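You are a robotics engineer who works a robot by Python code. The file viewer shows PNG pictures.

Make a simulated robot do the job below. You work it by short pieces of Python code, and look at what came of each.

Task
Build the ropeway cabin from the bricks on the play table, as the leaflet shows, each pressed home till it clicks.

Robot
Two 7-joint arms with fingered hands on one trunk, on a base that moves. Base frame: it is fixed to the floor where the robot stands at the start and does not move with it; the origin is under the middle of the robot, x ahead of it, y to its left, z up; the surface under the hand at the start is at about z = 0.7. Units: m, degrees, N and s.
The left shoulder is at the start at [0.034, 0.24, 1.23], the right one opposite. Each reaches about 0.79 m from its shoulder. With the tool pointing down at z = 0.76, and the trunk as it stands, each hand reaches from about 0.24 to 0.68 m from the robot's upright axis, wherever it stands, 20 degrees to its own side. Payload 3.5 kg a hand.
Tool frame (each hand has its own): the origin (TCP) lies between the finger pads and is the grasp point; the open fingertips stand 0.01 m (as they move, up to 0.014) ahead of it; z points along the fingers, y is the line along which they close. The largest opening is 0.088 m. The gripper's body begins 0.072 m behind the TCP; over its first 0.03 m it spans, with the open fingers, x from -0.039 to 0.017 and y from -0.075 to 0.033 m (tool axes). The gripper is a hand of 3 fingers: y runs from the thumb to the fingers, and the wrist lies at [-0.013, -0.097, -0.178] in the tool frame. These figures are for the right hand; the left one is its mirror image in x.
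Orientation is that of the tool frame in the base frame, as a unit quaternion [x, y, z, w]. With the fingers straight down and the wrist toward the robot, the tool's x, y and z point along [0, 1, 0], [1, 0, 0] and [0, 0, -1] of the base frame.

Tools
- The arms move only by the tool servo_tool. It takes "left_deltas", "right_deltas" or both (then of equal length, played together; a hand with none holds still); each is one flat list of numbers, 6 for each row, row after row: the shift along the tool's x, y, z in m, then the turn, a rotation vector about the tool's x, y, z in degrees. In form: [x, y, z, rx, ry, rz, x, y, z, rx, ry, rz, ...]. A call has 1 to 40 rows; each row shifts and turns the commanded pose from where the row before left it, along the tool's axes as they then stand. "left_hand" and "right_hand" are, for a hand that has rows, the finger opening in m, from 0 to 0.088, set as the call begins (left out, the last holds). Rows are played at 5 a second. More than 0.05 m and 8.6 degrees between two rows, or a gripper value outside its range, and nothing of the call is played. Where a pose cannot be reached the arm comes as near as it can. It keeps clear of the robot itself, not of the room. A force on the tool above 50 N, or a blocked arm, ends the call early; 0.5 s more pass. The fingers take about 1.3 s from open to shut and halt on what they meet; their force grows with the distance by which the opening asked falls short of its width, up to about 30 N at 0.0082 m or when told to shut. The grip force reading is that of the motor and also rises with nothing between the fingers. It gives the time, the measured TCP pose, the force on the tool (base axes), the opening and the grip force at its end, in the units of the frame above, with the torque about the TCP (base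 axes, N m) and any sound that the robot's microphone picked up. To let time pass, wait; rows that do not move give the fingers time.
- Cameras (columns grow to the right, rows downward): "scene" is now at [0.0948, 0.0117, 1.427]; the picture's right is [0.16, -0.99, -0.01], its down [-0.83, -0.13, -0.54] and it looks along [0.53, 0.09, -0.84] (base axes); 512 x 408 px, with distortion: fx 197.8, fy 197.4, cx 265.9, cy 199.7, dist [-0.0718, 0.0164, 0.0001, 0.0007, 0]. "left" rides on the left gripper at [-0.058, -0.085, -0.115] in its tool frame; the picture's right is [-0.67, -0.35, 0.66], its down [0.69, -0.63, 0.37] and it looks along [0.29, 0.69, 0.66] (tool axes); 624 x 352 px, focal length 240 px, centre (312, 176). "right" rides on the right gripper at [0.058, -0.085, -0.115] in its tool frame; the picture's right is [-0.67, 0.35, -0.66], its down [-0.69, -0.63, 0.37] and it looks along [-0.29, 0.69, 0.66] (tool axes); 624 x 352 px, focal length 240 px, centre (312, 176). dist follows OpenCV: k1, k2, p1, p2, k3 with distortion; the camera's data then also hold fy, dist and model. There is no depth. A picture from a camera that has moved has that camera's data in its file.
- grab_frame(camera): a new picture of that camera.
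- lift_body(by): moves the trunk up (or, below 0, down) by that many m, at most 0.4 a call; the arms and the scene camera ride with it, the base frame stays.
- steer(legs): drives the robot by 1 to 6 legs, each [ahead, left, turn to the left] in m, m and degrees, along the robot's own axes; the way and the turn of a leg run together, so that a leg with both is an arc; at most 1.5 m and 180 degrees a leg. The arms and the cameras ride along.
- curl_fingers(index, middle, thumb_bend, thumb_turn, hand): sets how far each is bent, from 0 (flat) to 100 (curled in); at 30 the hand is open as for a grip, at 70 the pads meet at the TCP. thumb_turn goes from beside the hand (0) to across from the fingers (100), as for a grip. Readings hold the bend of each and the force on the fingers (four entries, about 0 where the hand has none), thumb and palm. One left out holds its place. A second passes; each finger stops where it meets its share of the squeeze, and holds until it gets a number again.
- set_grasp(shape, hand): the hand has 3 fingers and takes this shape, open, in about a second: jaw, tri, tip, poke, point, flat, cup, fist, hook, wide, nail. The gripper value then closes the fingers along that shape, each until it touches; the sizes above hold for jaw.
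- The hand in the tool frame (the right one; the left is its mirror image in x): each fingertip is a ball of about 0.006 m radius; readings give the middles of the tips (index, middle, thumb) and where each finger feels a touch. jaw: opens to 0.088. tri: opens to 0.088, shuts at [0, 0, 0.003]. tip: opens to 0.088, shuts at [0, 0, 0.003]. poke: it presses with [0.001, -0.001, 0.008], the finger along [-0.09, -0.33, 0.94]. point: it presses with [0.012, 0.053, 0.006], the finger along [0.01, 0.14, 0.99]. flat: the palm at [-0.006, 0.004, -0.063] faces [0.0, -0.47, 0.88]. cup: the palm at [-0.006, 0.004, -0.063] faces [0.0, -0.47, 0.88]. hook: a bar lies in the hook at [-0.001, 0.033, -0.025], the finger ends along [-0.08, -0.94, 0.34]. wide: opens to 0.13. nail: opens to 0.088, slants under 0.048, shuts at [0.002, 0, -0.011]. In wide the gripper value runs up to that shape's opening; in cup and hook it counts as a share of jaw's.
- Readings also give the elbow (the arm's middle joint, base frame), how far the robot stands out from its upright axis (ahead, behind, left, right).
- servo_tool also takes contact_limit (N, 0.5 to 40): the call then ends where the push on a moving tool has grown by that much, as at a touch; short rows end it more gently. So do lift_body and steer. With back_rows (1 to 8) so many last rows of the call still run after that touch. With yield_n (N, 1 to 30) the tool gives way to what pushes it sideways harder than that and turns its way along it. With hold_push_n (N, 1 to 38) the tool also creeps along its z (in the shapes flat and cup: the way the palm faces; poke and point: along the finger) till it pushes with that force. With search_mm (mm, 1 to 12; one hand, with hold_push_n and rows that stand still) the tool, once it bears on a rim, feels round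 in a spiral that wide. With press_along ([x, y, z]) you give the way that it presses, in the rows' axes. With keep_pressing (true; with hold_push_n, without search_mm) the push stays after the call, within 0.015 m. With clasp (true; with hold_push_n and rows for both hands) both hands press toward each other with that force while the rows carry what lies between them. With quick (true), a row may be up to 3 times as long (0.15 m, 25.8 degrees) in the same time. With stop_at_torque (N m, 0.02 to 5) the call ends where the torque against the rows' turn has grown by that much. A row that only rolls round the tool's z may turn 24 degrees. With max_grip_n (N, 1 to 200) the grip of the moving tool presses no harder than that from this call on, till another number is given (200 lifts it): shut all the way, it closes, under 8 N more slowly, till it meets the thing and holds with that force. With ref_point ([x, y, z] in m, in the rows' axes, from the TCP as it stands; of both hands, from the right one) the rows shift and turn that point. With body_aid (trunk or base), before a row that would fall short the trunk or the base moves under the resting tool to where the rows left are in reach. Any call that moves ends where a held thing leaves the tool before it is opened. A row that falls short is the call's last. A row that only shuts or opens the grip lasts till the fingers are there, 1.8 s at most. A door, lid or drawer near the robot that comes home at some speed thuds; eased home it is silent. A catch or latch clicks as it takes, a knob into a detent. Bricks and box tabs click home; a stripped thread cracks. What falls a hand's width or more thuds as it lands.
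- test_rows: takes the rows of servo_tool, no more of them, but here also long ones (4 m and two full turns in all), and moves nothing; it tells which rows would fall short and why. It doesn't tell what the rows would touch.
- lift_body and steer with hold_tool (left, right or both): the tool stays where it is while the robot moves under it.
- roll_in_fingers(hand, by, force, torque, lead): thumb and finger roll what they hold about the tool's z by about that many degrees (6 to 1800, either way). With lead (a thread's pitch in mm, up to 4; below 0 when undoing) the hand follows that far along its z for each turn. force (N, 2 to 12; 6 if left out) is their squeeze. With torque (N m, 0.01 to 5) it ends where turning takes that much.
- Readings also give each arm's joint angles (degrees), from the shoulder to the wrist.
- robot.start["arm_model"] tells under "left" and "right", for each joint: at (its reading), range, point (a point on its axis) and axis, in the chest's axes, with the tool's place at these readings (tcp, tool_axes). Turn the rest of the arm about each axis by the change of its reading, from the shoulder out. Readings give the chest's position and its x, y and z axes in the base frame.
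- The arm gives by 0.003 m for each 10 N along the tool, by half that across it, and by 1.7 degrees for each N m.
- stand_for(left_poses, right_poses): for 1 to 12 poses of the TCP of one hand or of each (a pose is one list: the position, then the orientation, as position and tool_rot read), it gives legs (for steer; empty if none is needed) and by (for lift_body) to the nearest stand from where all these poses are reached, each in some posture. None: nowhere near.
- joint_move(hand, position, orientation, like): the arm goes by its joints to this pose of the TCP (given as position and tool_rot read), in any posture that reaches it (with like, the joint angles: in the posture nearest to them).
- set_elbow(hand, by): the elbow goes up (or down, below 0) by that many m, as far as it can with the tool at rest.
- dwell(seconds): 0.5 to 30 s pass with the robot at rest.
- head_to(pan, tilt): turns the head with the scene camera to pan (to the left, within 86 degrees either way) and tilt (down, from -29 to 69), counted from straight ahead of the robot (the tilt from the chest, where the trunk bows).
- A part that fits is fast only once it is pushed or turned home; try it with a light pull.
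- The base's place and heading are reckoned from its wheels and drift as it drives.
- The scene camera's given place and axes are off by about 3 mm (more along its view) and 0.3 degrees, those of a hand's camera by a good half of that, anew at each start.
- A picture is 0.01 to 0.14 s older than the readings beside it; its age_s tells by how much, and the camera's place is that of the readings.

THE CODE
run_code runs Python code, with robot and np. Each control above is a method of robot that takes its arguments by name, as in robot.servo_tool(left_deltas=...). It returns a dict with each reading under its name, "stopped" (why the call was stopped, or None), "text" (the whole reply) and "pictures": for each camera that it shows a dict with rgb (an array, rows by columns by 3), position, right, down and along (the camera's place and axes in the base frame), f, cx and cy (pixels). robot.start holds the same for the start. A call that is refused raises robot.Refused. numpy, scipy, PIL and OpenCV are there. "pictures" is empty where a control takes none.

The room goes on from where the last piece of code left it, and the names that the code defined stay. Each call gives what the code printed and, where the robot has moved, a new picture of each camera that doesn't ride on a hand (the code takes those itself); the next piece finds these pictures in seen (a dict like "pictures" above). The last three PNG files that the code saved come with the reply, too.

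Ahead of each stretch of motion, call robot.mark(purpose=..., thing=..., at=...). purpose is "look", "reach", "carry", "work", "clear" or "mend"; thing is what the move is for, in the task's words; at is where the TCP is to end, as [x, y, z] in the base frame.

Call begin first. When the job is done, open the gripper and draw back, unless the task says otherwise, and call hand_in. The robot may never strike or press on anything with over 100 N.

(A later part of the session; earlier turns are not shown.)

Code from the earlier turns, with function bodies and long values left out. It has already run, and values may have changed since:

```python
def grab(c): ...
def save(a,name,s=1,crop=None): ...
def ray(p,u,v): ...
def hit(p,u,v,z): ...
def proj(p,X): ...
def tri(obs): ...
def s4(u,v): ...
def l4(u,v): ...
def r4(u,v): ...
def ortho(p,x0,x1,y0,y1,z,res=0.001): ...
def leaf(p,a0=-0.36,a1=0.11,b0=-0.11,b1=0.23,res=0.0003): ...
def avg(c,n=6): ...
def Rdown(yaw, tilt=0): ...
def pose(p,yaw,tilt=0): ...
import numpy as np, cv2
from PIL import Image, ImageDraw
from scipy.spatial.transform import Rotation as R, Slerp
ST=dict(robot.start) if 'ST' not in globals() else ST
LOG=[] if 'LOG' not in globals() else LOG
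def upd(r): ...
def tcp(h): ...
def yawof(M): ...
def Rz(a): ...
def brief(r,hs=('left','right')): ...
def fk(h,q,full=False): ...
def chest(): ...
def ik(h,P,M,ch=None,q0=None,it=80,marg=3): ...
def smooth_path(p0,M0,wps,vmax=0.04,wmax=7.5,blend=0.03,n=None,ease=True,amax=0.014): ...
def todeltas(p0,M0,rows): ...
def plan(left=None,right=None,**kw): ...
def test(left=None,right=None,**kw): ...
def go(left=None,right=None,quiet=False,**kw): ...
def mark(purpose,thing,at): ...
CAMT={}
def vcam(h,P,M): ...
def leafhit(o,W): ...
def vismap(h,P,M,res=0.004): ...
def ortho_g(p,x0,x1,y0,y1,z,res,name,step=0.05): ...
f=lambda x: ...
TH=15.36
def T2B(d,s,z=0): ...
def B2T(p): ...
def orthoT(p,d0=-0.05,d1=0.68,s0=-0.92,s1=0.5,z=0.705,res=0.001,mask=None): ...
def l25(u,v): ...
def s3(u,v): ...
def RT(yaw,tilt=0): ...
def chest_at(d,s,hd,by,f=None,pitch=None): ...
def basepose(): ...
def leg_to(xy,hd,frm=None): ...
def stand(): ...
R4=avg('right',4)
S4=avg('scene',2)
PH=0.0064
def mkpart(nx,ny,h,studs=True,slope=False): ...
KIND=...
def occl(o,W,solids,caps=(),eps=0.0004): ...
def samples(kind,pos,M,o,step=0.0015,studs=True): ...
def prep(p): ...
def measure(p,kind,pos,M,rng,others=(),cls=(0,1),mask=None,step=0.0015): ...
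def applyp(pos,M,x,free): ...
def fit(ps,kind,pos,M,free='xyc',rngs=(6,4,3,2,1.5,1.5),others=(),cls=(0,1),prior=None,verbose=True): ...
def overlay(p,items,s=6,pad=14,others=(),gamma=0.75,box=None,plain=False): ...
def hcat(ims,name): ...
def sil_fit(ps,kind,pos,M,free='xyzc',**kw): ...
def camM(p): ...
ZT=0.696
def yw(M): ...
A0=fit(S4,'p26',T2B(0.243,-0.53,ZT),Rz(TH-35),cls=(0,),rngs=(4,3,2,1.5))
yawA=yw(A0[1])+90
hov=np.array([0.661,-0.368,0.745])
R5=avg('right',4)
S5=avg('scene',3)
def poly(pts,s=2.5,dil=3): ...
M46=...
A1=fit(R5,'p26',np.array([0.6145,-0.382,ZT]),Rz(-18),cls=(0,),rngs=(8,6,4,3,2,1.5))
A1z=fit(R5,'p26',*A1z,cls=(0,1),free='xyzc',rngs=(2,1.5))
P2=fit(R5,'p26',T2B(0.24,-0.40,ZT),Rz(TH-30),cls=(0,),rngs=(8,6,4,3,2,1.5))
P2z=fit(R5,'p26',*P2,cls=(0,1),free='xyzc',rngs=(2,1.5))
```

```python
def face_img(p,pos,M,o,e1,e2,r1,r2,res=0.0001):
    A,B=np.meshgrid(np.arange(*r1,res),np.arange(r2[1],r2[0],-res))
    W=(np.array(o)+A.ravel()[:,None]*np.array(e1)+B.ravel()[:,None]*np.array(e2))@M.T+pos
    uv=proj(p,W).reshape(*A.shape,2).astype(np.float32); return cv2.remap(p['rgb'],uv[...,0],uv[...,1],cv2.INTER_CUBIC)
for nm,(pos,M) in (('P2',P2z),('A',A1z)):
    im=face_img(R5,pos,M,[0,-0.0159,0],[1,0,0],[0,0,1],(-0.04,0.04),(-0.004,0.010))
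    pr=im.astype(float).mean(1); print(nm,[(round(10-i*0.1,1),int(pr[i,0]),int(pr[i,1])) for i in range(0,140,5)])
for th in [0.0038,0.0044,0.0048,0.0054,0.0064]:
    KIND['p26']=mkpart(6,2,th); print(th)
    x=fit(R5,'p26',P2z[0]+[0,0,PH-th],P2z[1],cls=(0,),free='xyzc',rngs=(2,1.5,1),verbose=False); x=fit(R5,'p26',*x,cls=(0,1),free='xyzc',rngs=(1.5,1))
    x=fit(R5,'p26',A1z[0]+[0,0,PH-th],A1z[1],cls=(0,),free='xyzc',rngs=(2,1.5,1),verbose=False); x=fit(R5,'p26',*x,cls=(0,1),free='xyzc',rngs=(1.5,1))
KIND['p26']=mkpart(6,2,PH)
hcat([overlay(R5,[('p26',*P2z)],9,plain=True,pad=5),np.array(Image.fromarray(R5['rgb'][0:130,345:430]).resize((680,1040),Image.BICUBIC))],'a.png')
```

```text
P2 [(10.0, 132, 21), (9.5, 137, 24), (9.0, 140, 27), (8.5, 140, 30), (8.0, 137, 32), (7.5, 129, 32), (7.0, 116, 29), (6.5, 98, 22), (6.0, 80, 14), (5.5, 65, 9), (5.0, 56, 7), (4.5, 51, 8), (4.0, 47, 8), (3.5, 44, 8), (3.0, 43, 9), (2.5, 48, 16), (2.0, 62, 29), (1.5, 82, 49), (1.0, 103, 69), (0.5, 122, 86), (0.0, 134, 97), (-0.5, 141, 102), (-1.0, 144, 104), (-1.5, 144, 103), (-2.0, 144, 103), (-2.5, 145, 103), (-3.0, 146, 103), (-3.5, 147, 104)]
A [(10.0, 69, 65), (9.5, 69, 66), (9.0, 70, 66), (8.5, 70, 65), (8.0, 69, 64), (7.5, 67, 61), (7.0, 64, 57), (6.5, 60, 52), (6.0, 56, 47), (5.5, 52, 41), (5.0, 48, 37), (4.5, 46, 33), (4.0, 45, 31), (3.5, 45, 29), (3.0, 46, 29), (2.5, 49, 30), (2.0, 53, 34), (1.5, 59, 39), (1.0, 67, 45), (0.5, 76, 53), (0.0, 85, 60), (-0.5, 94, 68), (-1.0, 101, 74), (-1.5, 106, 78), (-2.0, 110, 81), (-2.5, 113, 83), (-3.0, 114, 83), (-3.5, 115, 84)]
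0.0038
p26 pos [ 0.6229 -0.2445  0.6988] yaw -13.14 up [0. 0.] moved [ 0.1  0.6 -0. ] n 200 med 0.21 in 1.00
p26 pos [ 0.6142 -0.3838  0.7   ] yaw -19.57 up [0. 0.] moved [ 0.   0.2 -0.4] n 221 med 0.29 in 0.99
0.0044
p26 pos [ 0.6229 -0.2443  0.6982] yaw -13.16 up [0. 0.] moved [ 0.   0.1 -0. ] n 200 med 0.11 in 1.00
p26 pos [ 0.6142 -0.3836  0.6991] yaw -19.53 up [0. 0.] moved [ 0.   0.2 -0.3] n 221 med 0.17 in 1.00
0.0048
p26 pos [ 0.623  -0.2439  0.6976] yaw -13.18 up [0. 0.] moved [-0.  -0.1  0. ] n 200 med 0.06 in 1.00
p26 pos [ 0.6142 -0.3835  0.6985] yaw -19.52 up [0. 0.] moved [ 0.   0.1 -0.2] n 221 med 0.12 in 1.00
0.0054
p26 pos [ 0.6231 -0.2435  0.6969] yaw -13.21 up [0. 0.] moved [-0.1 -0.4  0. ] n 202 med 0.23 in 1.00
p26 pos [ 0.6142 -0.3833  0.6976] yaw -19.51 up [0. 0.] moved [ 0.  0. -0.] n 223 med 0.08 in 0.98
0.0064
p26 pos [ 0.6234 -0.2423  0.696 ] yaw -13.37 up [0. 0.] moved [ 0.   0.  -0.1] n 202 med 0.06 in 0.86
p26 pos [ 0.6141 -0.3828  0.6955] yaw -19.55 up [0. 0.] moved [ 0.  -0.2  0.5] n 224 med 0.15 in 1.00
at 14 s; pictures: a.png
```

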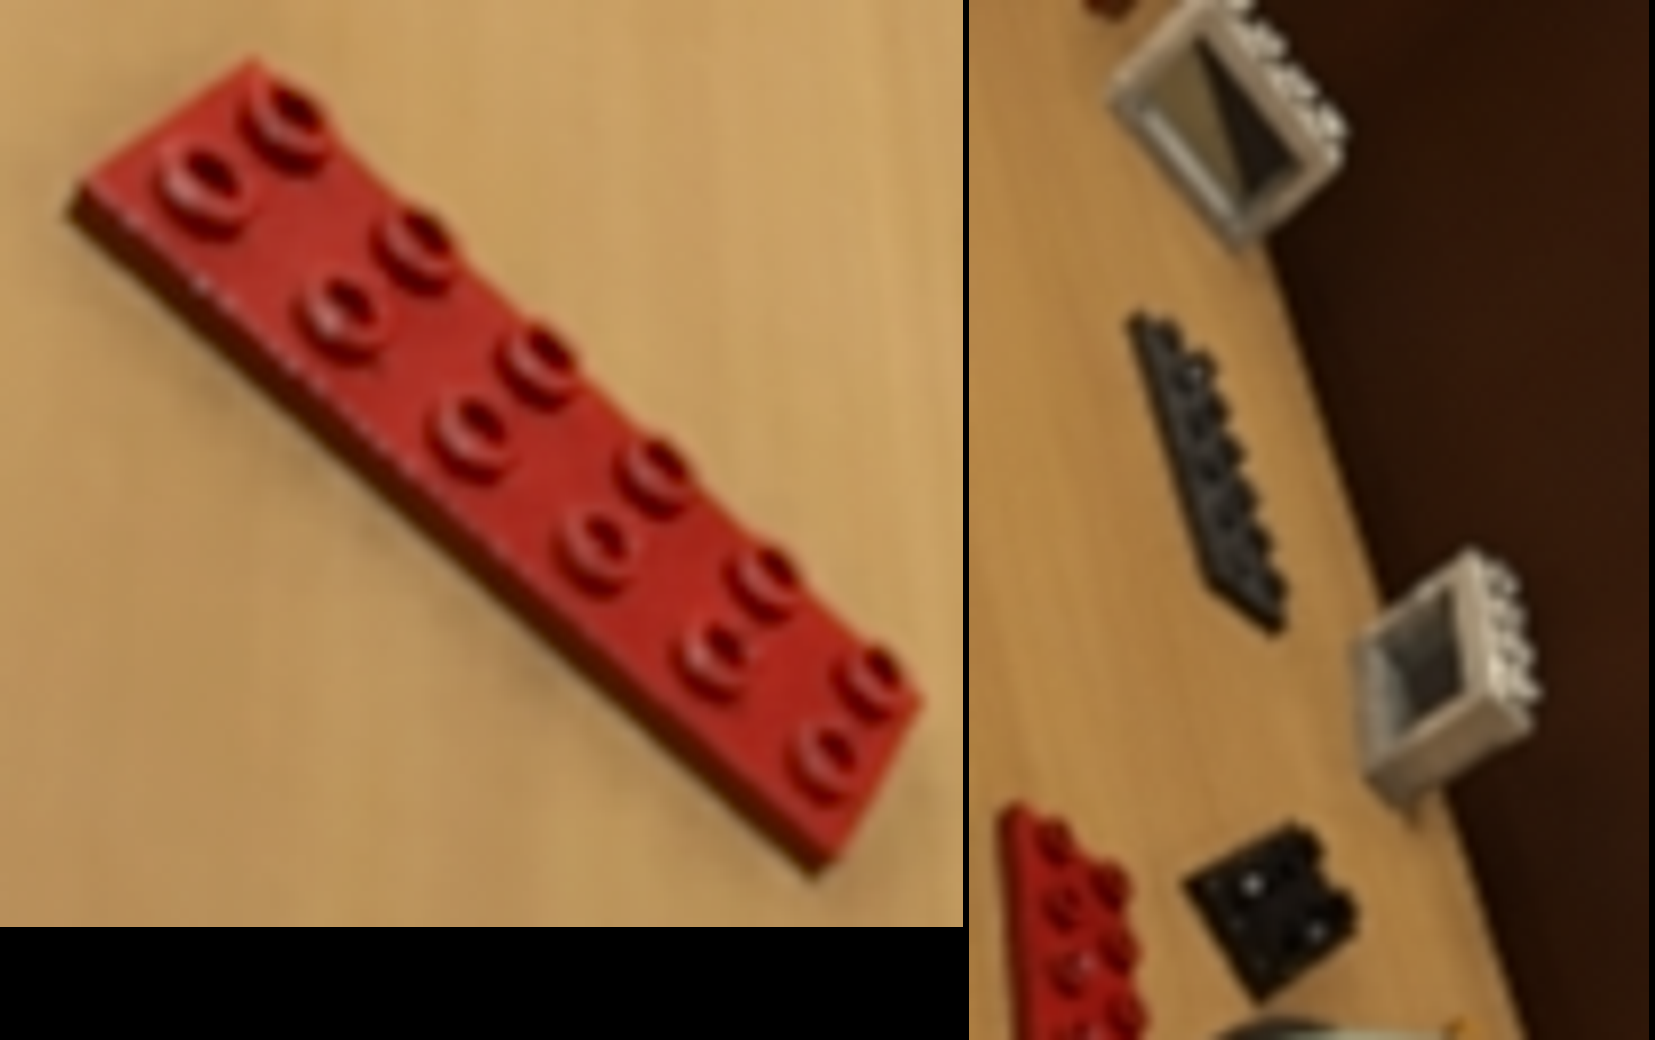

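```python
CT={'right':(np.array([0.058,-0.085,-0.1155]),CAMT['right'][1]),'left':(np.array([-0.058,-0.085,-0.1155]),CAMT['left'][1])}
def camtcp(p,h):
    t,C=CT[h]; M=camM(p)@C.T; U,_,Vt=np.linalg.svd(M); M=U@Vt; return p['position']-M@t,M
def tipsov(p,h,tips,s=8,box=(250,160,345,295),rad=0.006):
    P,M=camtcp(p,h); x0,y0,x1,y1=box
    im=Image.fromarray(((p['rgb'][y0:y1,x0:x1]/255.)**0.6*255).astype(np.uint8)).resize(((x1-x0)*s,(y1-y0)*s),Image.BICUBIC); d=ImageDraw.Draw(im)
    for t in tips:
        c=P+M@np.array(t); v=c-p['position']; v/=np.linalg.norm(v); a=np.cross(v,[0,0,1]);a/=np.linalg.norm(a);b=np.cross(v,a)
        W=c+rad*(np.cos(np.arange(30)*np.pi/15)[:,None]*a+np.sin(np.arange(30)*np.pi/15)[:,None]*b)
        for u,w in (proj(p,W)-[x0,y0]+0.5)*s: d.rectangle([u-1,w-1,u+1,w+1],fill=(0,255,255))
    return np.array(im)
hcat([tipsov(R5,'right',ST['right_fingertips'],6),tipsov(R4,'right',LOG[3]['right_fingertips'],5,(235,150,350,325))],'a.png')
print(camtcp(R5,'right')[0],tcp('right')[0])
```

```text
[ 0.6620349  -0.36949889  0.74368673] [ 0.6623 -0.3688  0.744 ]
at 14 s; pictures: a.png
```

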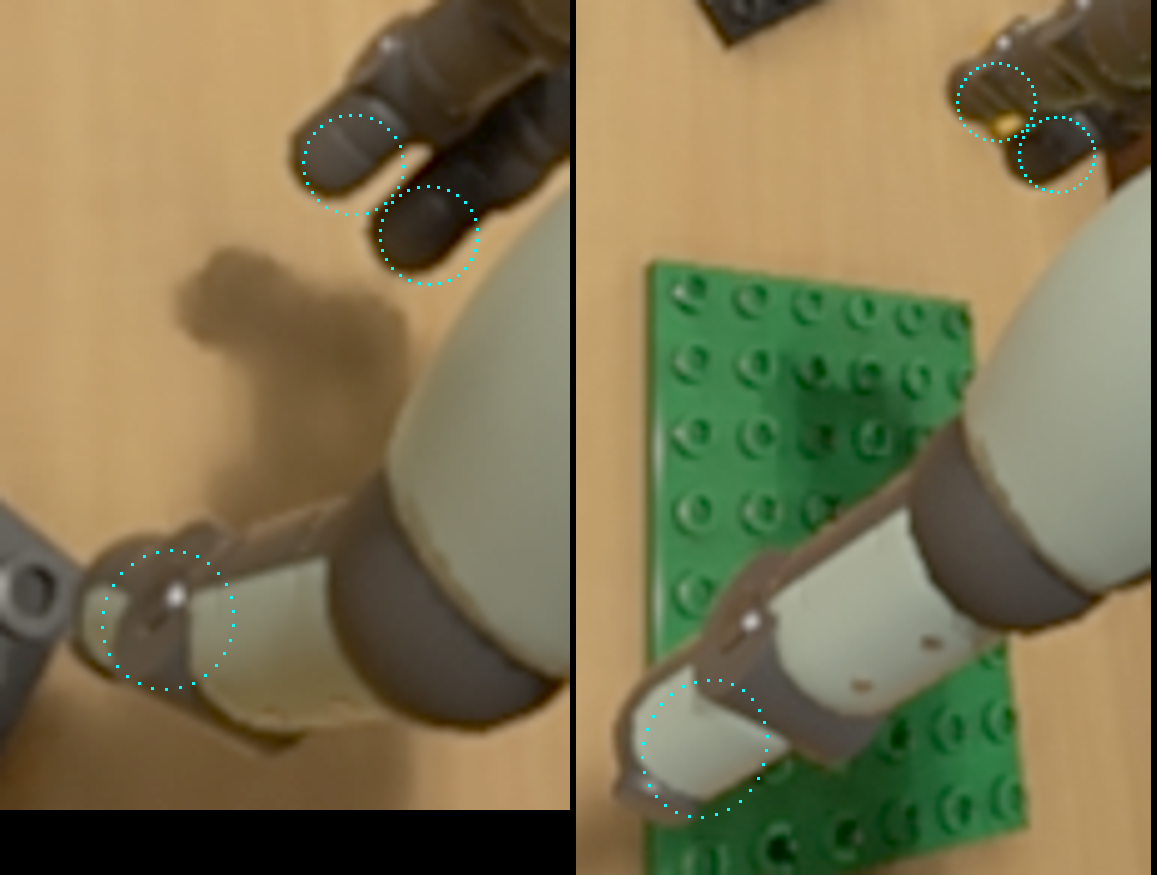

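```python
DEL={'right':np.array([-0.002,0.0,-0.001]),'left':np.zeros(3)}
DROT={'right':np.zeros(3),'left':np.zeros(3)}
PICS=[]
def cal(p,h):
    q={k:v for k,v in p.items() if k!='_f'}
    raw=p.get('raw',{k:np.array(p[k]) for k in('position','right','down','along')}); q['raw']=raw
    P,M=camtcp(raw,h); q['tcp']=P; q['M']=M; q['h']=h
    q['position']=raw['position']+M@DEL[h]; Q=M@R.from_rotvec(DROT[h],degrees=True).as_matrix()@M.T
    for k in('right','down','along'): q[k]=Q@raw[k]
    return q
def cam(h,mask=None,n=4):
    ps=[grab(h) for i in range(n)]; p=dict(ps[-1]); p['rgb']=np.mean([q['rgb'].astype(float) for q in ps],0).round().astype(np.uint8)
    p=cal(p,h); p['mask']=mask; p['st']={k:v for k,v in ST.items() if k not in('text','arm_model')}; PICS.append(p); return p
def rel(p,wps):
    """waypoints given in the picture's frame -> the frame of the readings"""
    P,M=tcp(p['h']); Q=M@p['M'].T
    return [(P+Q@(np.array(w)-p['tcp']),Q@N) for w,N in wps]
def down(h,dist,step=0.0015,**kw):
    n=int(np.ceil(abs(dist)/step)); P,M=tcp(h); v=M.T@np.array([0,0,-dist/n])
    r=upd(robot.servo_tool(**{h+'_deltas':[float(x) for x in list(v)+[0,0,0]]*n},**kw)); brief(r,[h]); return r
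def hold(h,n=1,**kw):
    r=upd(robot.servo_tool(**{h+'_deltas':[0.]*6*n},**kw)); brief(r,[h]); return r
R5=cal(R5,'right')
A1=fit(R5,'p26',np.array([0.616,-0.3837,0.6965]),A1z[1],cls=(0,1),rngs=(2,1.5),free='xyzc')
G=Rdown(yw(A1[1])+90); c=A1[0]*[1,1,0]
mark('reach','dark grey 2x6 plate',c+[0,0,0.706])
go(right=rel(R5,[(c+[0,0,0.732],G),(c+[0,0,0.712],G)]),blend=0.012)
r=down('right',0.009,0.001,contact_limit=2)
print(r['text'])
R6=cam('right',M46); print(R6['tcp'])
A2=fit(R6,'p26',*A1,cls=(0,),rngs=(4,3,2,1.5),free='xyzc')
save(overlay(R6,[('p26',*A2)],5,pad=25),'a.png')
```

```text
p26 pos [ 0.616  -0.3836  0.6966] yaw -19.54 up [0. 0.] moved [0.  0.1 0.1] n 223 med 0.15 in 0.96
t 15.3 stopped None {'right_touch': [None, None, [0.0007, -0.0299, 0.0072]], "right joints allow a turn about the tool's z of": [30.0, -260.0]}
  right [ 0.6154 -0.3826  0.7137] yaw 70.4 z [-0.002  0.    -1.   ] F [-0.1, -0.4, 3.6] M [-0.12, 0.04, 0.01] op 0.0458 g 0.1 ff [0.1, 0.0, 0.1, 0.0, 3.9, 0.1]
   err mm [-0.9  0.2  1.4] deg [-0.02  0.17 -0.02] q [-3.9, 58.2, 0.9, 136.1, 79.8, -71.2, 10.6] n 4
t 16.3 stopped stopped in row 3 (right hand): the force on the tool changed by as much as was asked; the commanded pose now lies on the row's line, as far along as the tool got {'right_touch': [None, None, [0.0004, -0.0284, 0.0074]], "right joints allow a turn about the tool's z of": [30.0, -260.0], 'stopped in row 3 (right hand)': "the force on the tool changed by as much as was asked; the commanded pose now lies on the row's line, as far along as the tool got"}
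  right [ 0.6156 -0.3831  0.7142] yaw 70.4 z [-0.004 -0.001 -1.   ] F [-0.3, -1.1, 3.7] M [-0.06, 0.0, 0.01] op 0.0463 g 0.1 ff [0.0, 0.1, 0.1, 0.0, 4.0, 0.1]
time_s: 16.3
left_position: [0.3715, 0.3648, 0.9731]
left_tool_rot: [0.671, 0.741, 0.002, 0.001]
left_ft_force: [0.5, 0.0, -0.2]
left_moment: [-0.02, 0.01, 0.0]
left_opening: 0.0876
left_gripper_force: 0.1
left_shape: jaw
left_bend: [30.0, 30.0, 30.0, 97.0]
left_finger forces: [0.1, 0.0, 0.1, 0.1, 0.0, 0.1]
left_fingertips: [[-0.0042, 0.0486, 0.0025], [0.0095, 0.0496, 0.0035], [0.0, -0.0499, 0.0008]]
left_joint angles: [29.2, 68.9, 38.7, 95.6, 126.3, -131.3, 32.2]
left_elbow: [0.1127, 0.2486, 0.9441]
right_position: [0.6156, -0.3831, 0.7142]
right_tool_rot: [0.17, 0.985, -0.001, -0.002]
right_ft_force: [-0.3, -1.1, 3.7]
right_moment: [-0.06, 0.0, 0.01]
right_opening: 0.0463
right_gripper_force: 0.1
right_shape: jaw
right_bend: [49.0, 49.0, 47.0, 100.0]
right_finger forces: [0.0, 0.1, 0.1, 0.0, 4.0, 0.1]
right_fingertips: [[0.0049, 0.0293, 0.0035], [-0.0082, 0.0293, 0.0029], [-0.0004, -0.0304, 0.0032]]
right_touch: [-, -, [0.0004, -0.0284, 0.0074]]
right_joint angles: [-3.8, 58.4, 0.9, 136.1, 80.0, -71.2, 10.7]
right_elbow: [0.4402, -0.7197, 0.874]
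right joints allow a turn about the tool's z of: [30.0, -260.0]
trunk travel left (down, up): [-0.127, 0.328]
robot x, y, heading: [0.1707, -0.2986, 25.5]
stands out: [0.534, 0.244, 0.617, 0.575]
chest position: [0.222, -0.2749, 1.0407]
chest axes: [[0.8651, 0.4156, -0.2807], [-0.4332, 0.9013, -0.0007], [0.2527, 0.1222, 0.9598]]
head pan, tilt: [9.0, 54.0]
stopped in row 3 (right hand): the force on the tool changed by as much as was asked; the commanded pose now lies on the row's line, as far along as the tool got
[ 0.61546677 -0.38238924  0.71681467]
p26 pos [ 0.6105 -0.3884  0.7069] yaw -19.28 up [0. 0.] moved [-5.6 -4.8 10.2] n 109 med 0.00 in 0.94
at 16 s; pictures: scene, a.png
```

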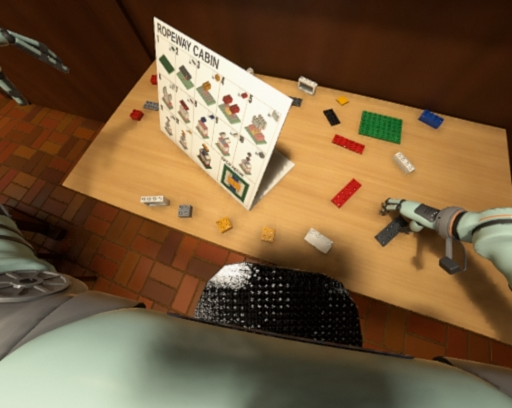

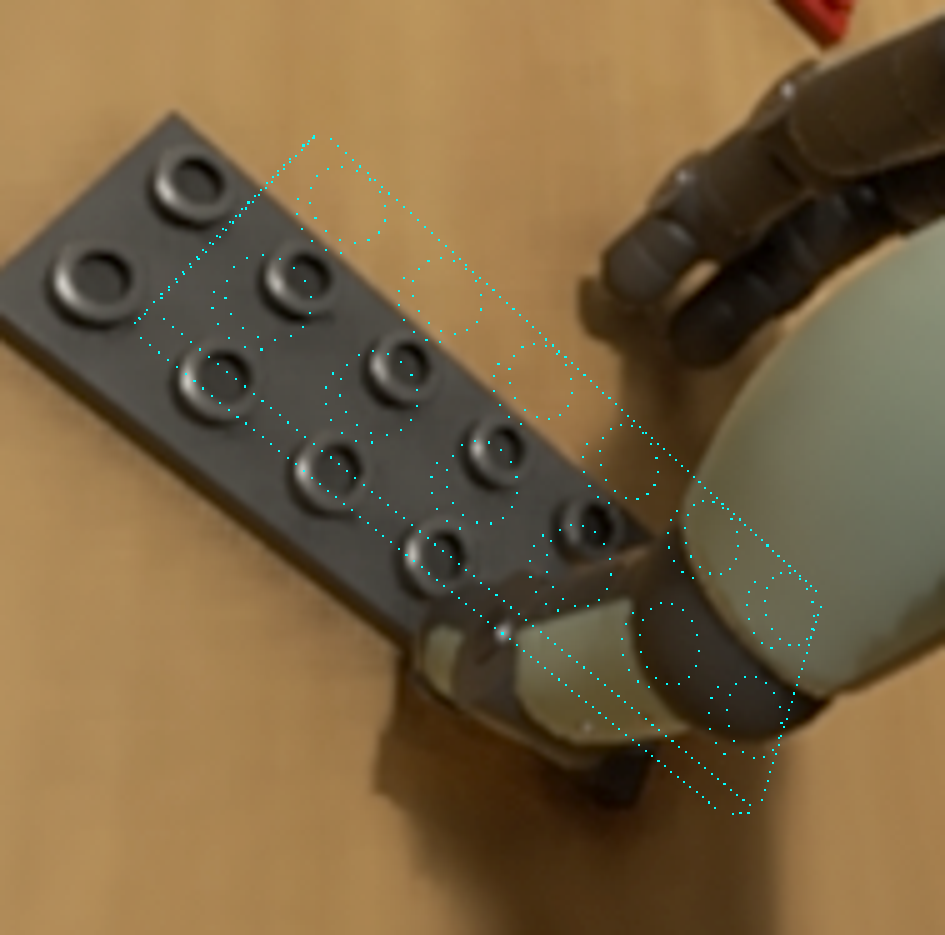

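```python
def init2(p,uvs,z):
    return [hit(p,u,v,z) for u,v in uvs]
save(R6,'b.png',2.5)
uv=proj(R6,KIND['p26']['V']@A2[1].T+A2[0]); x0,y0=np.maximum(uv.min(0)-25,0).astype(int)
cs=init2(R6,[(x0+175/5-.5,y0+112/5-.5),(x0+640/5-.5,y0+530/5-.5)],0.703); print(cs)
d=cs[1]-cs[0]; ya=np.degrees(np.arctan2(d[1],d[0])); Mx=Rz(ya); pos=cs[0]+Mx@np.array([0.048,-0.016,-0.0064])
A2=fit(R6,'p26',pos,Mx,cls=(0,),rngs=(6,4,3,2,1.5)); A2=fit(R6,'p26',*A2,cls=(0,1),rngs=(2,1.5),free='xyzc')
print('in tool',R6['M'].T@(A2[0]-R6['tcp']))
S6=avg('scene',3); As=fit(S6,'p26',A2[0]+[0.004,-0.005,0],A2[1],cls=(0,),rngs=(3,2,1.5))
hcat([overlay(R6,[('p26',*A2)],4,pad=25),overlay(S6,[('p26',*As)],8,pad=30)],'a.png')
```

```text
[array([ 0.55617171, -0.35800159,  0.703     ]), array([ 0.6341457, -0.3854845,  0.703    ])]
p26 pos [ 0.5961 -0.3885  0.6966] yaw -18.67 up [0. 0.] moved [-0.   0.6  0. ] n 125 med 0.20 in 0.98
p26 pos [ 0.5959 -0.3895  0.6983] yaw -18.88 up [0. 0.] moved [-0.2 -1.   1.7] n 166 med 0.13 in 0.90
in tool [ 0.0160918  -0.01319667  0.01854827]
0.7963324652777778
p26 pos [ 0.596  -0.3961  0.6983] yaw -19.19 up [0. 0.] moved [-3.8 -1.7  0. ] n 166 med 0.23 in 0.93
at 16 s; pictures: b.png, a.png
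```

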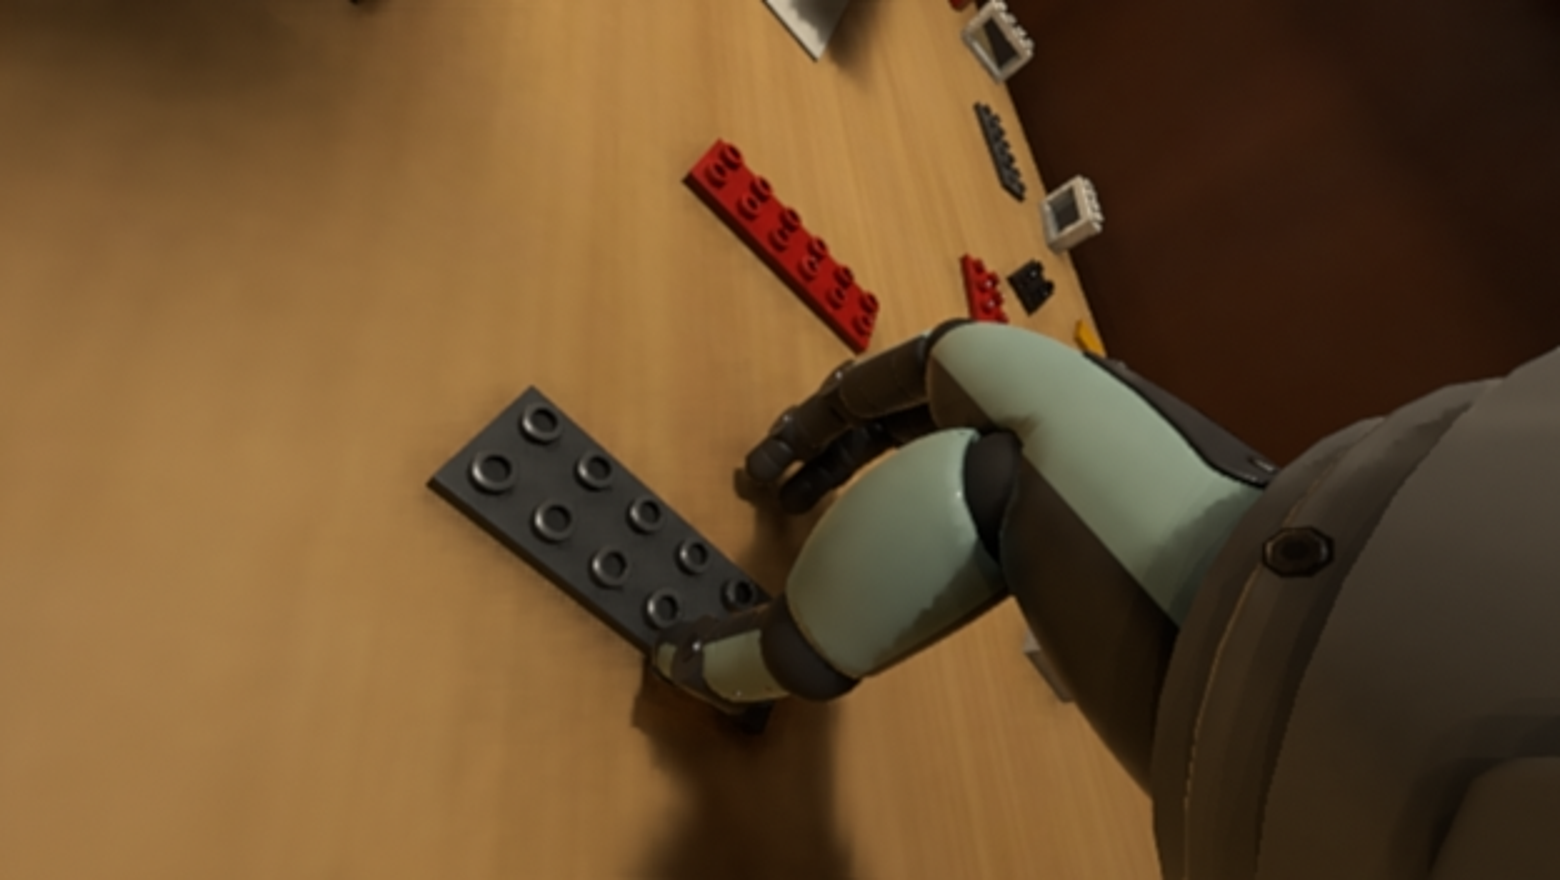

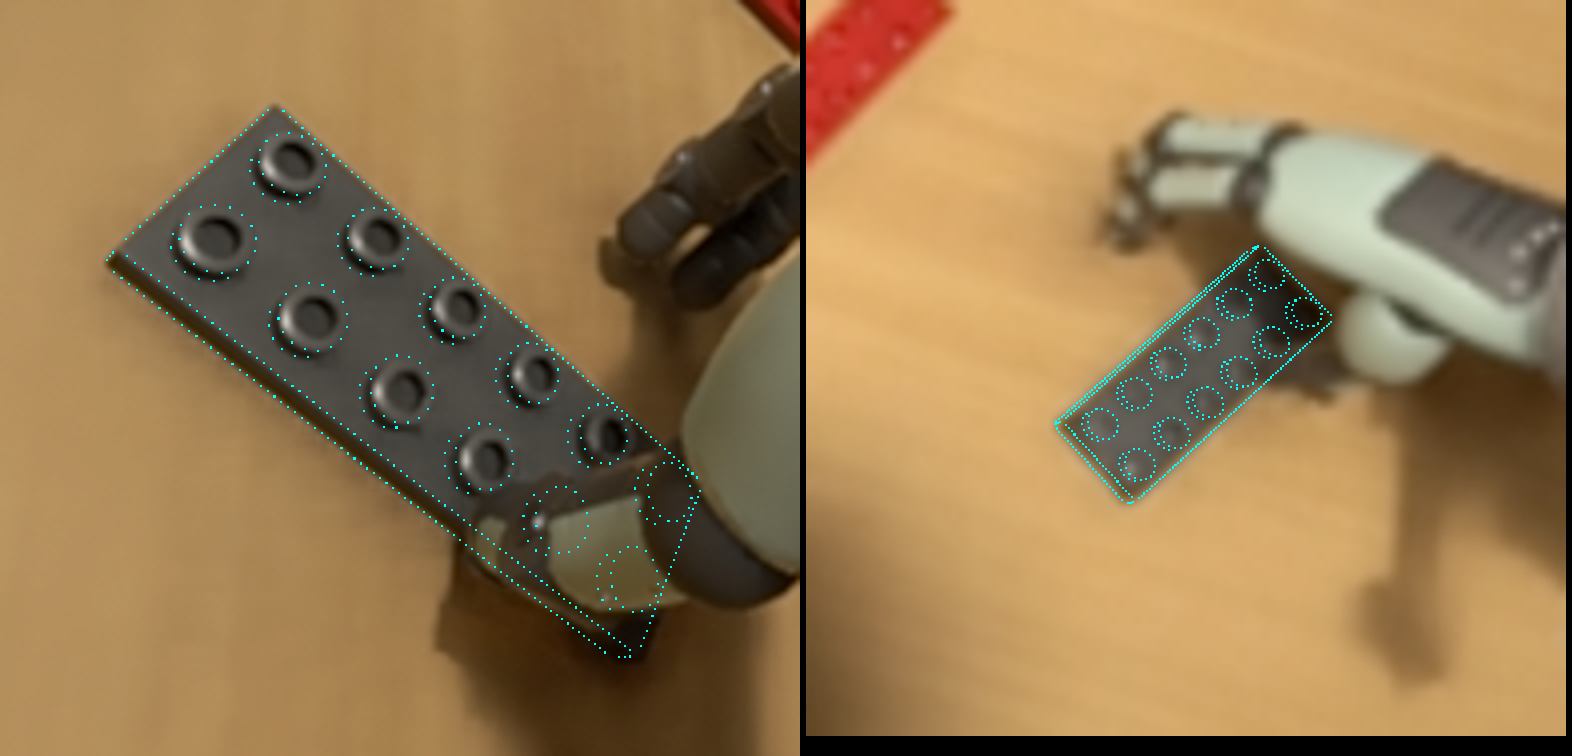

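```python
G=Rdown(yw(A2[1])+90); c=A2[0]*[1,1,0]
mark('mend','dark grey 2x6 plate',c+[0,0,0.722])
go(right=rel(R6,[(R6['tcp']*[1,1,0]+[0,0,0.727],G),(c+[0,0,0.724],G)]),blend=0.005,vmax=0.015,amax=0.008)
R7=cam('right',M46); print(R7['tcp'])
A3=fit(R7,'p26',A2[0]*[1,1,0]+[0,0,0.697],A2[1],cls=(0,),rngs=(10,8,6,4,3,2,1.5)); A3=fit(R7,'p26',*A3,cls=(0,1),rngs=(2,1.5),free='xyzc')
save(overlay(R7,[('p26',*A3)],4,pad=40),'a.png')
```

```text
t 17.4 stopped None {"right joints allow a turn about the tool's z of": [10.0, -240.0]}
  right [ 0.5968 -0.389   0.7214] yaw 71.2 z [ 0.002  0.002 -1.   ] F [0.4, -0.1, -0.1] M [-0.01, -0.01, -0.04] op 0.0458 g 0.1 ff [0.0, 0.1, 0.1, 0.1, 0.1, 0.0]
   err mm [ 0.8  1.1 -0.1] deg [ 0.16 -0.33  0.19] q [-8.3, 59.0, 3.3, 139.9, 79.6, -70.3, 10.3] n 4
[ 0.59665359 -0.38964533  0.72286959]
p26 pos [ 0.5954 -0.3883  0.697 ] yaw -18.61 up [0. 0.] moved [-0.4  1.2  0. ] n 107 med 0.07 in 0.99
p26 pos [ 0.5949 -0.3894  0.6986] yaw -18.51 up [0. 0.] moved [-0.6 -1.1  1.6] n 164 med 0.15 in 0.79
at 17 s; pictures: scene, a.png
```

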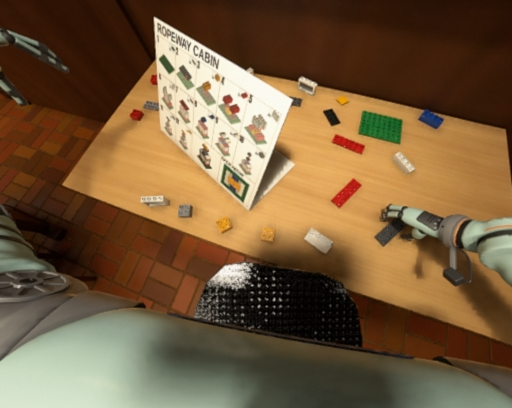

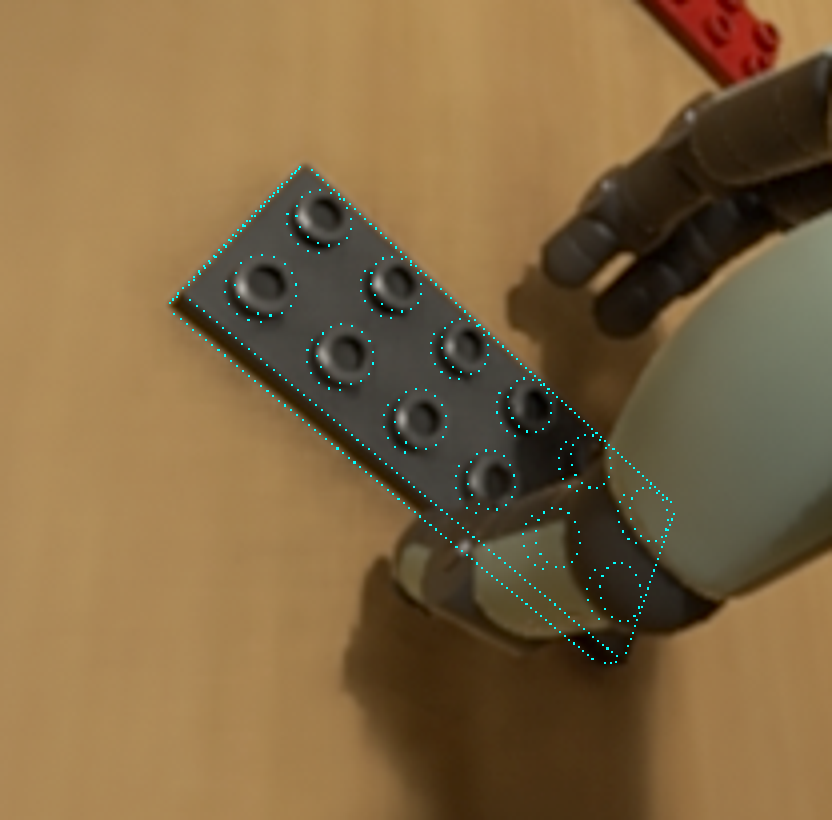

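```python
mark('reach','dark grey 2x6 plate',c+[0,0,0.707])
P,M=tcp('right'); v=M.T@np.array([0,0,-1.])
rows=[0.004,0.004,0.003,0.002]+[0.001]*7
r=upd(robot.servo_tool(right_deltas=[float(x) for s in rows for x in list(v*s)+[0,0,0]],contact_limit=1.5)); brief(r,['right'])
R8=cam('right',M46); print(R8['tcp'],ST['right_fingertips'])
for th in [0.0048,0.0064]:
    KIND['p26']=mkpart(6,2,th)
    x=fit(R8,'p26',A3[0]*[1,1,0]+[0,0,0.704-th],A3[1],cls=(0,),rngs=(4,3,2,1.5),verbose=False); x=fit(R8,'p26',*x,cls=(0,1),rngs=(2,1.5),free='xyzc'); print('in tool',R8['M'].T@(x[0]-R8['tcp']))
save(overlay(R8,[('p26',*x)],5,pad=30,plain=True),'a.png')
```

```text
t 18.8 stopped stopped in row 5 (right hand): the force on the tool changed by as much as was asked; the commanded pose now lies on the row's line, as far along as the tool got {'right_touch': [None, None, [0.0028, -0.0341, 0.0102]], "right joints allow a turn about the tool's z of": [20.0, -250.0], 'stopped in row 5 (right hand)': "the force on the tool changed by as much as was asked; the commanded pose now lies on the row's line, as far along as the tool got"}
  right [ 0.596  -0.3894  0.71  ] yaw 71.2 z [ 0.  0. -1.] F [0.0, 0.5, 1.3] M [-0.06, 0.03, 0.0] op 0.0459 g 0.0 ff [0.0, 0.0, 0.0, 0.0, 0.7, 0.1]
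[ 0.59573453 -0.38854484  0.71055604] [[0.0049, 0.0293, 0.0035], [-0.0082, 0.0293, 0.0029], [-0.0004, -0.0304, 0.0032]]
p26 pos [ 0.5951 -0.3891  0.7   ] yaw -18.59 up [0. 0.] moved [-0.3 -0.3  0.8] n 153 med 0.16 in 0.97
in tool [ 0.00038345 -0.00074651  0.01052179]
p26 pos [ 0.596  -0.3874  0.696 ] yaw -18.62 up [0. 0.] moved [ 0.2  0.8 -1.6] n 156 med 0.18 in 0.76
in tool [0.00014941 0.0011712  0.01452366]
at 19 s; pictures: scene, a.png
```

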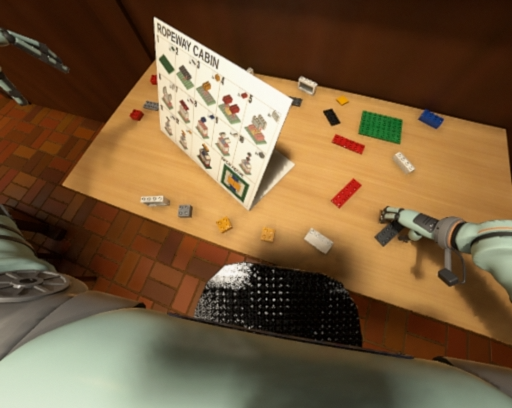

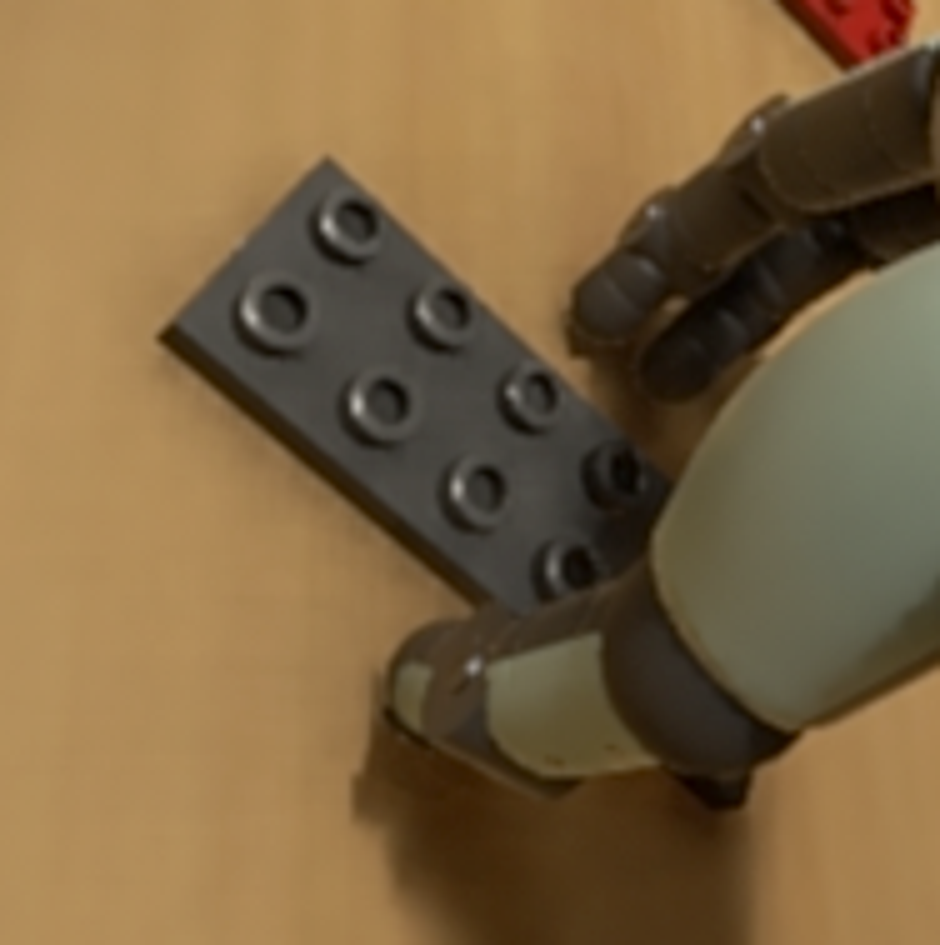

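```python
ZT=0.700; PH=0.0048
KIND.update(base=mkpart(8,6,PH),p26=mkpart(6,2,PH),p24=mkpart(4,2,PH),tile=mkpart(2,2,PH,studs=False))
r=hold('right',1,right_hand=0.02,max_grip_n=10); print(ST['right_fingertips'])
R9=cam('right',M46)
x=fit(R9,'p26',np.array([0.5951,-0.3891,0.7]),A3[1],cls=(0,),rngs=(4,3,2,1.5)); x=fit(R9,'p26',*x,cls=(0,1),rngs=(2,1.5),free='xyzc'); print('in tool',R9['M'].T@(x[0]-R9['tcp']))
save(overlay(R9,[('p26',*x)],5,pad=30),'a.png')
```

```text
t 19.9 stopped None {'left_mean force': [0.06, 0.0, 0.28], 'right_mean force': [-0.04, -0.24, 1.52], 'right_touch': [[0.0051, 0.0165, 0.005], [-0.0089, 0.0164, 0.0053], [-0.0002, -0.0159, 0.0054]], "right joints allow a turn about the tool's z of": [20.0, -250.0]}
  right [ 0.5968 -0.3897  0.7111] yaw 71.1 z [ 0.  0. -1.] F [0.3, 0.1, 6.0] M [0.0, 0.0, -0.02] op 0.0282 g 5.3 ff [3.7, 1.8, 0.0, 0.1, 6.0, 0.0]
[[0.0048, 0.0198, 0.003], [-0.0096, 0.0204, 0.0032], [0.0007, -0.0194, 0.0021]]
p26 pos [ 0.5963 -0.3864  0.7   ] yaw -18.14 up [0. 0.] moved [1.2 2.7 0. ] n 99 med 0.20 in 0.91
p26 pos [ 0.5959 -0.3868  0.7008] yaw -18.25 up [0. 0.] moved [-0.3 -0.4  0.8] n 154 med 0.16 in 0.96
in tool [0.00084626 0.00123591 0.01133543]
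at 20 s; pictures: scene, a.png
```

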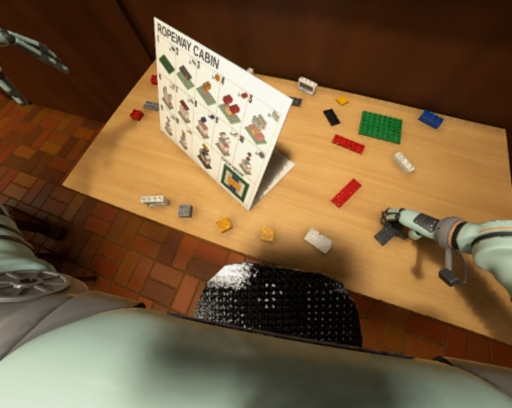

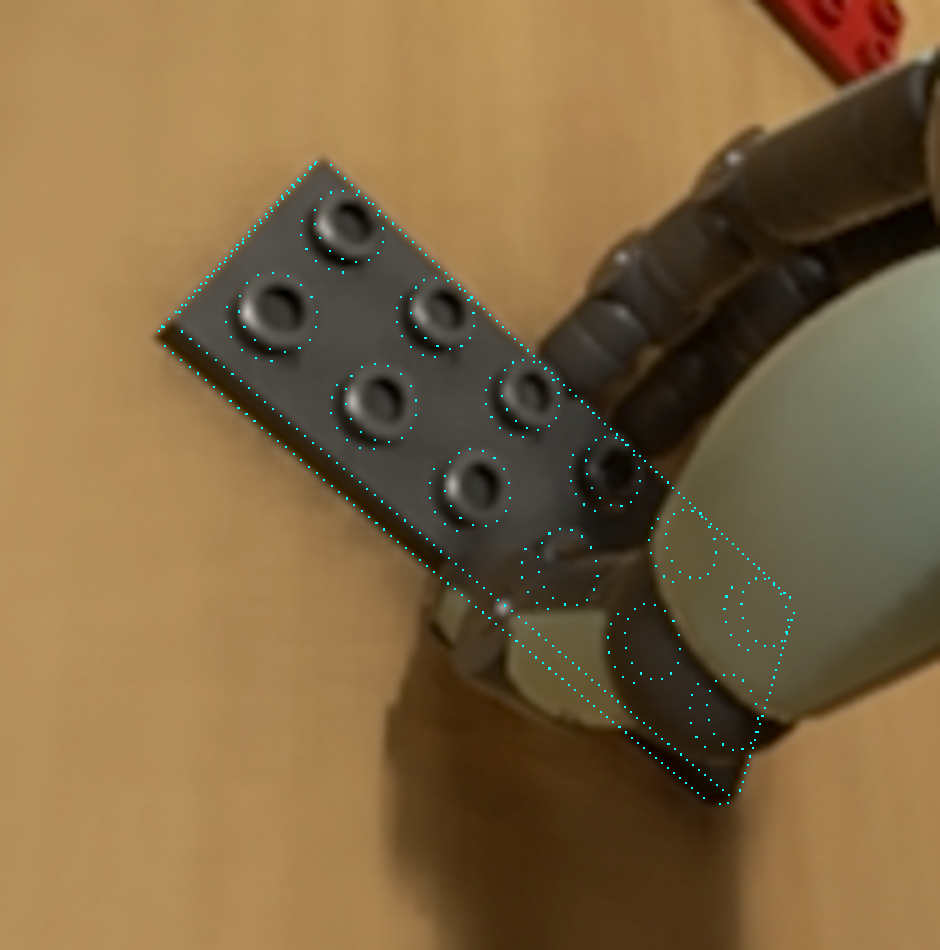

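```python
mark('carry','dark grey 2x6 plate',[0.597,-0.389,0.73])
P,M=tcp('right'); v=M.T@np.array([0,0,1.])
rows=[0.002,0.004,0.006,0.007]
r=upd(robot.servo_tool(right_deltas=[float(x) for s in rows for x in list(v*s)+[0,0,0]])); brief(r,['right']); print(ST['right_fingertips'])
R10=cam('right',M46)
save(R10,'a.png',5,(150,130,350,330))
```

```text
t 21.3 stopped stopped in row 4 (right hand): the held thing left the tool; the commanded pose is now the measured one {"right joints allow a turn about the tool's z of": [10.0, -240.0], 'stopped in row 4 (right hand)': 'the held thing left the tool; the commanded pose is now the measured one'}
  right [ 0.5961 -0.3893  0.7207] yaw 71.2 z [ 0.  0. -1.] F [0.0, -0.6, 0.1] M [0.03, -0.03, 0.05] op 0.0193 g 10.2 ff [0.0, 0.0, 0.1, 0.1, 0.1, 0.0]
[[0.0051, 0.0114, 0.0025], [-0.0091, 0.015, 0.0025], [0.0006, -0.009, 0.0006]]
at 21 s; pictures: scene, a.png
```

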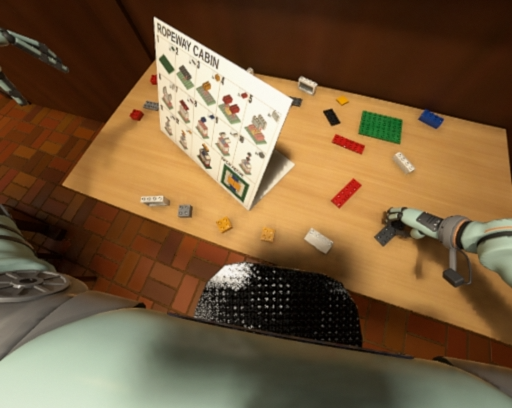

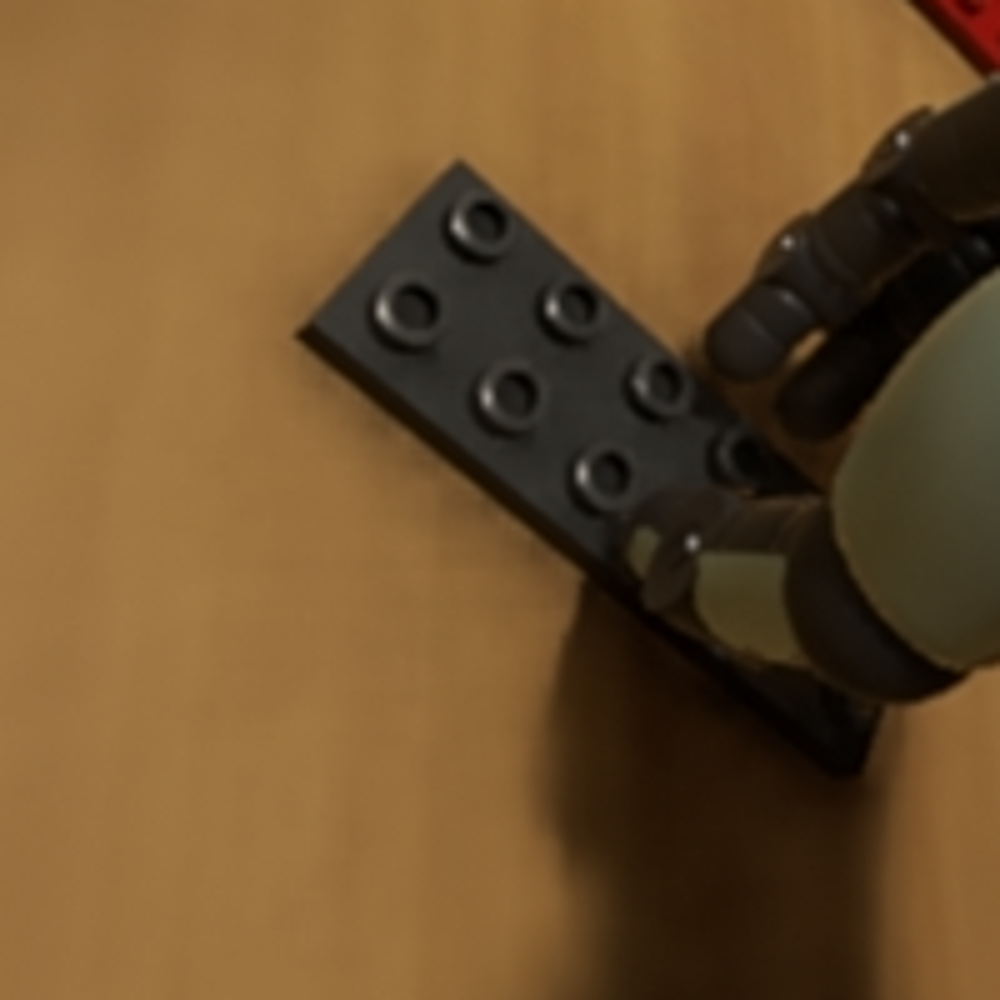

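```python
mark('mend','dark grey 2x6 plate',[0.596,-0.388,0.705])
r=upd(robot.set_grasp(shape='nail',hand='right')); brief(r,['right']); print(ST['right_fingertips'])
r=hold('right',1,right_hand=0.042); print(ST['right_fingertips'],ST['right_bend'])
R11=cam('right',M46)
A4=fit(R11,'p26',np.array([0.596,-0.3868,0.7]),A3[1],cls=(0,),rngs=(6,4,3,2,1.5)); print('in tool',R11['M'].T@(A4[0]-R11['tcp']))
hcat([overlay(R11,[('p26',*A4)],5,box=(170,120,370,330)),tipsov(R11,'right',ST['right_fingertips'],6,(240,150,360,310))],'a.png')
```

```text
t 22.2 stopped None {}
  right [ 0.596  -0.3893  0.7206] yaw 71.2 z [ 0.  0. -1.] F [0.0, 0.7, 0.4] M [0.01, 0.01, 0.03] op 0.0775 g 0.1 ff [0.0, 0.0, 0.0, 0.0, 0.1, 0.1]
[[0.0001, 0.0483, 0.0026], [-0.007, -0.0049, -0.0376], [-0.0001, -0.0482, 0.0014]]
t 23.6 stopped None {'left_mean force': [-0.15, 0.12, 0.16], 'right_mean force': [0.15, 0.15, -0.06], "right joints allow a turn about the tool's z of": [10.0, -240.0]}
  right [ 0.596  -0.3893  0.7206] yaw 71.2 z [ 0.  0. -1.] F [0.0, 0.8, 0.6] M [0.0, -0.01, 0.03] op 0.0405 g 0.1 ff [0.0, 0.0, 0.1, 0.1, 0.0, 0.0]
[[0.0012, 0.025, -0.011], [-0.0081, -0.0029, -0.0408], [-0.0005, -0.0282, -0.0113]] [61.0, 93.0, 38.0, 100.0]
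p26 pos [ 0.5956 -0.3877  0.7   ] yaw -18.03 up [0. 0.] moved [-0.4 -0.9  0. ] n 103 med 0.09 in 0.99
in tool [0.00040732 0.00093768 0.02175592]
at 24 s; pictures: scene, a.png
```

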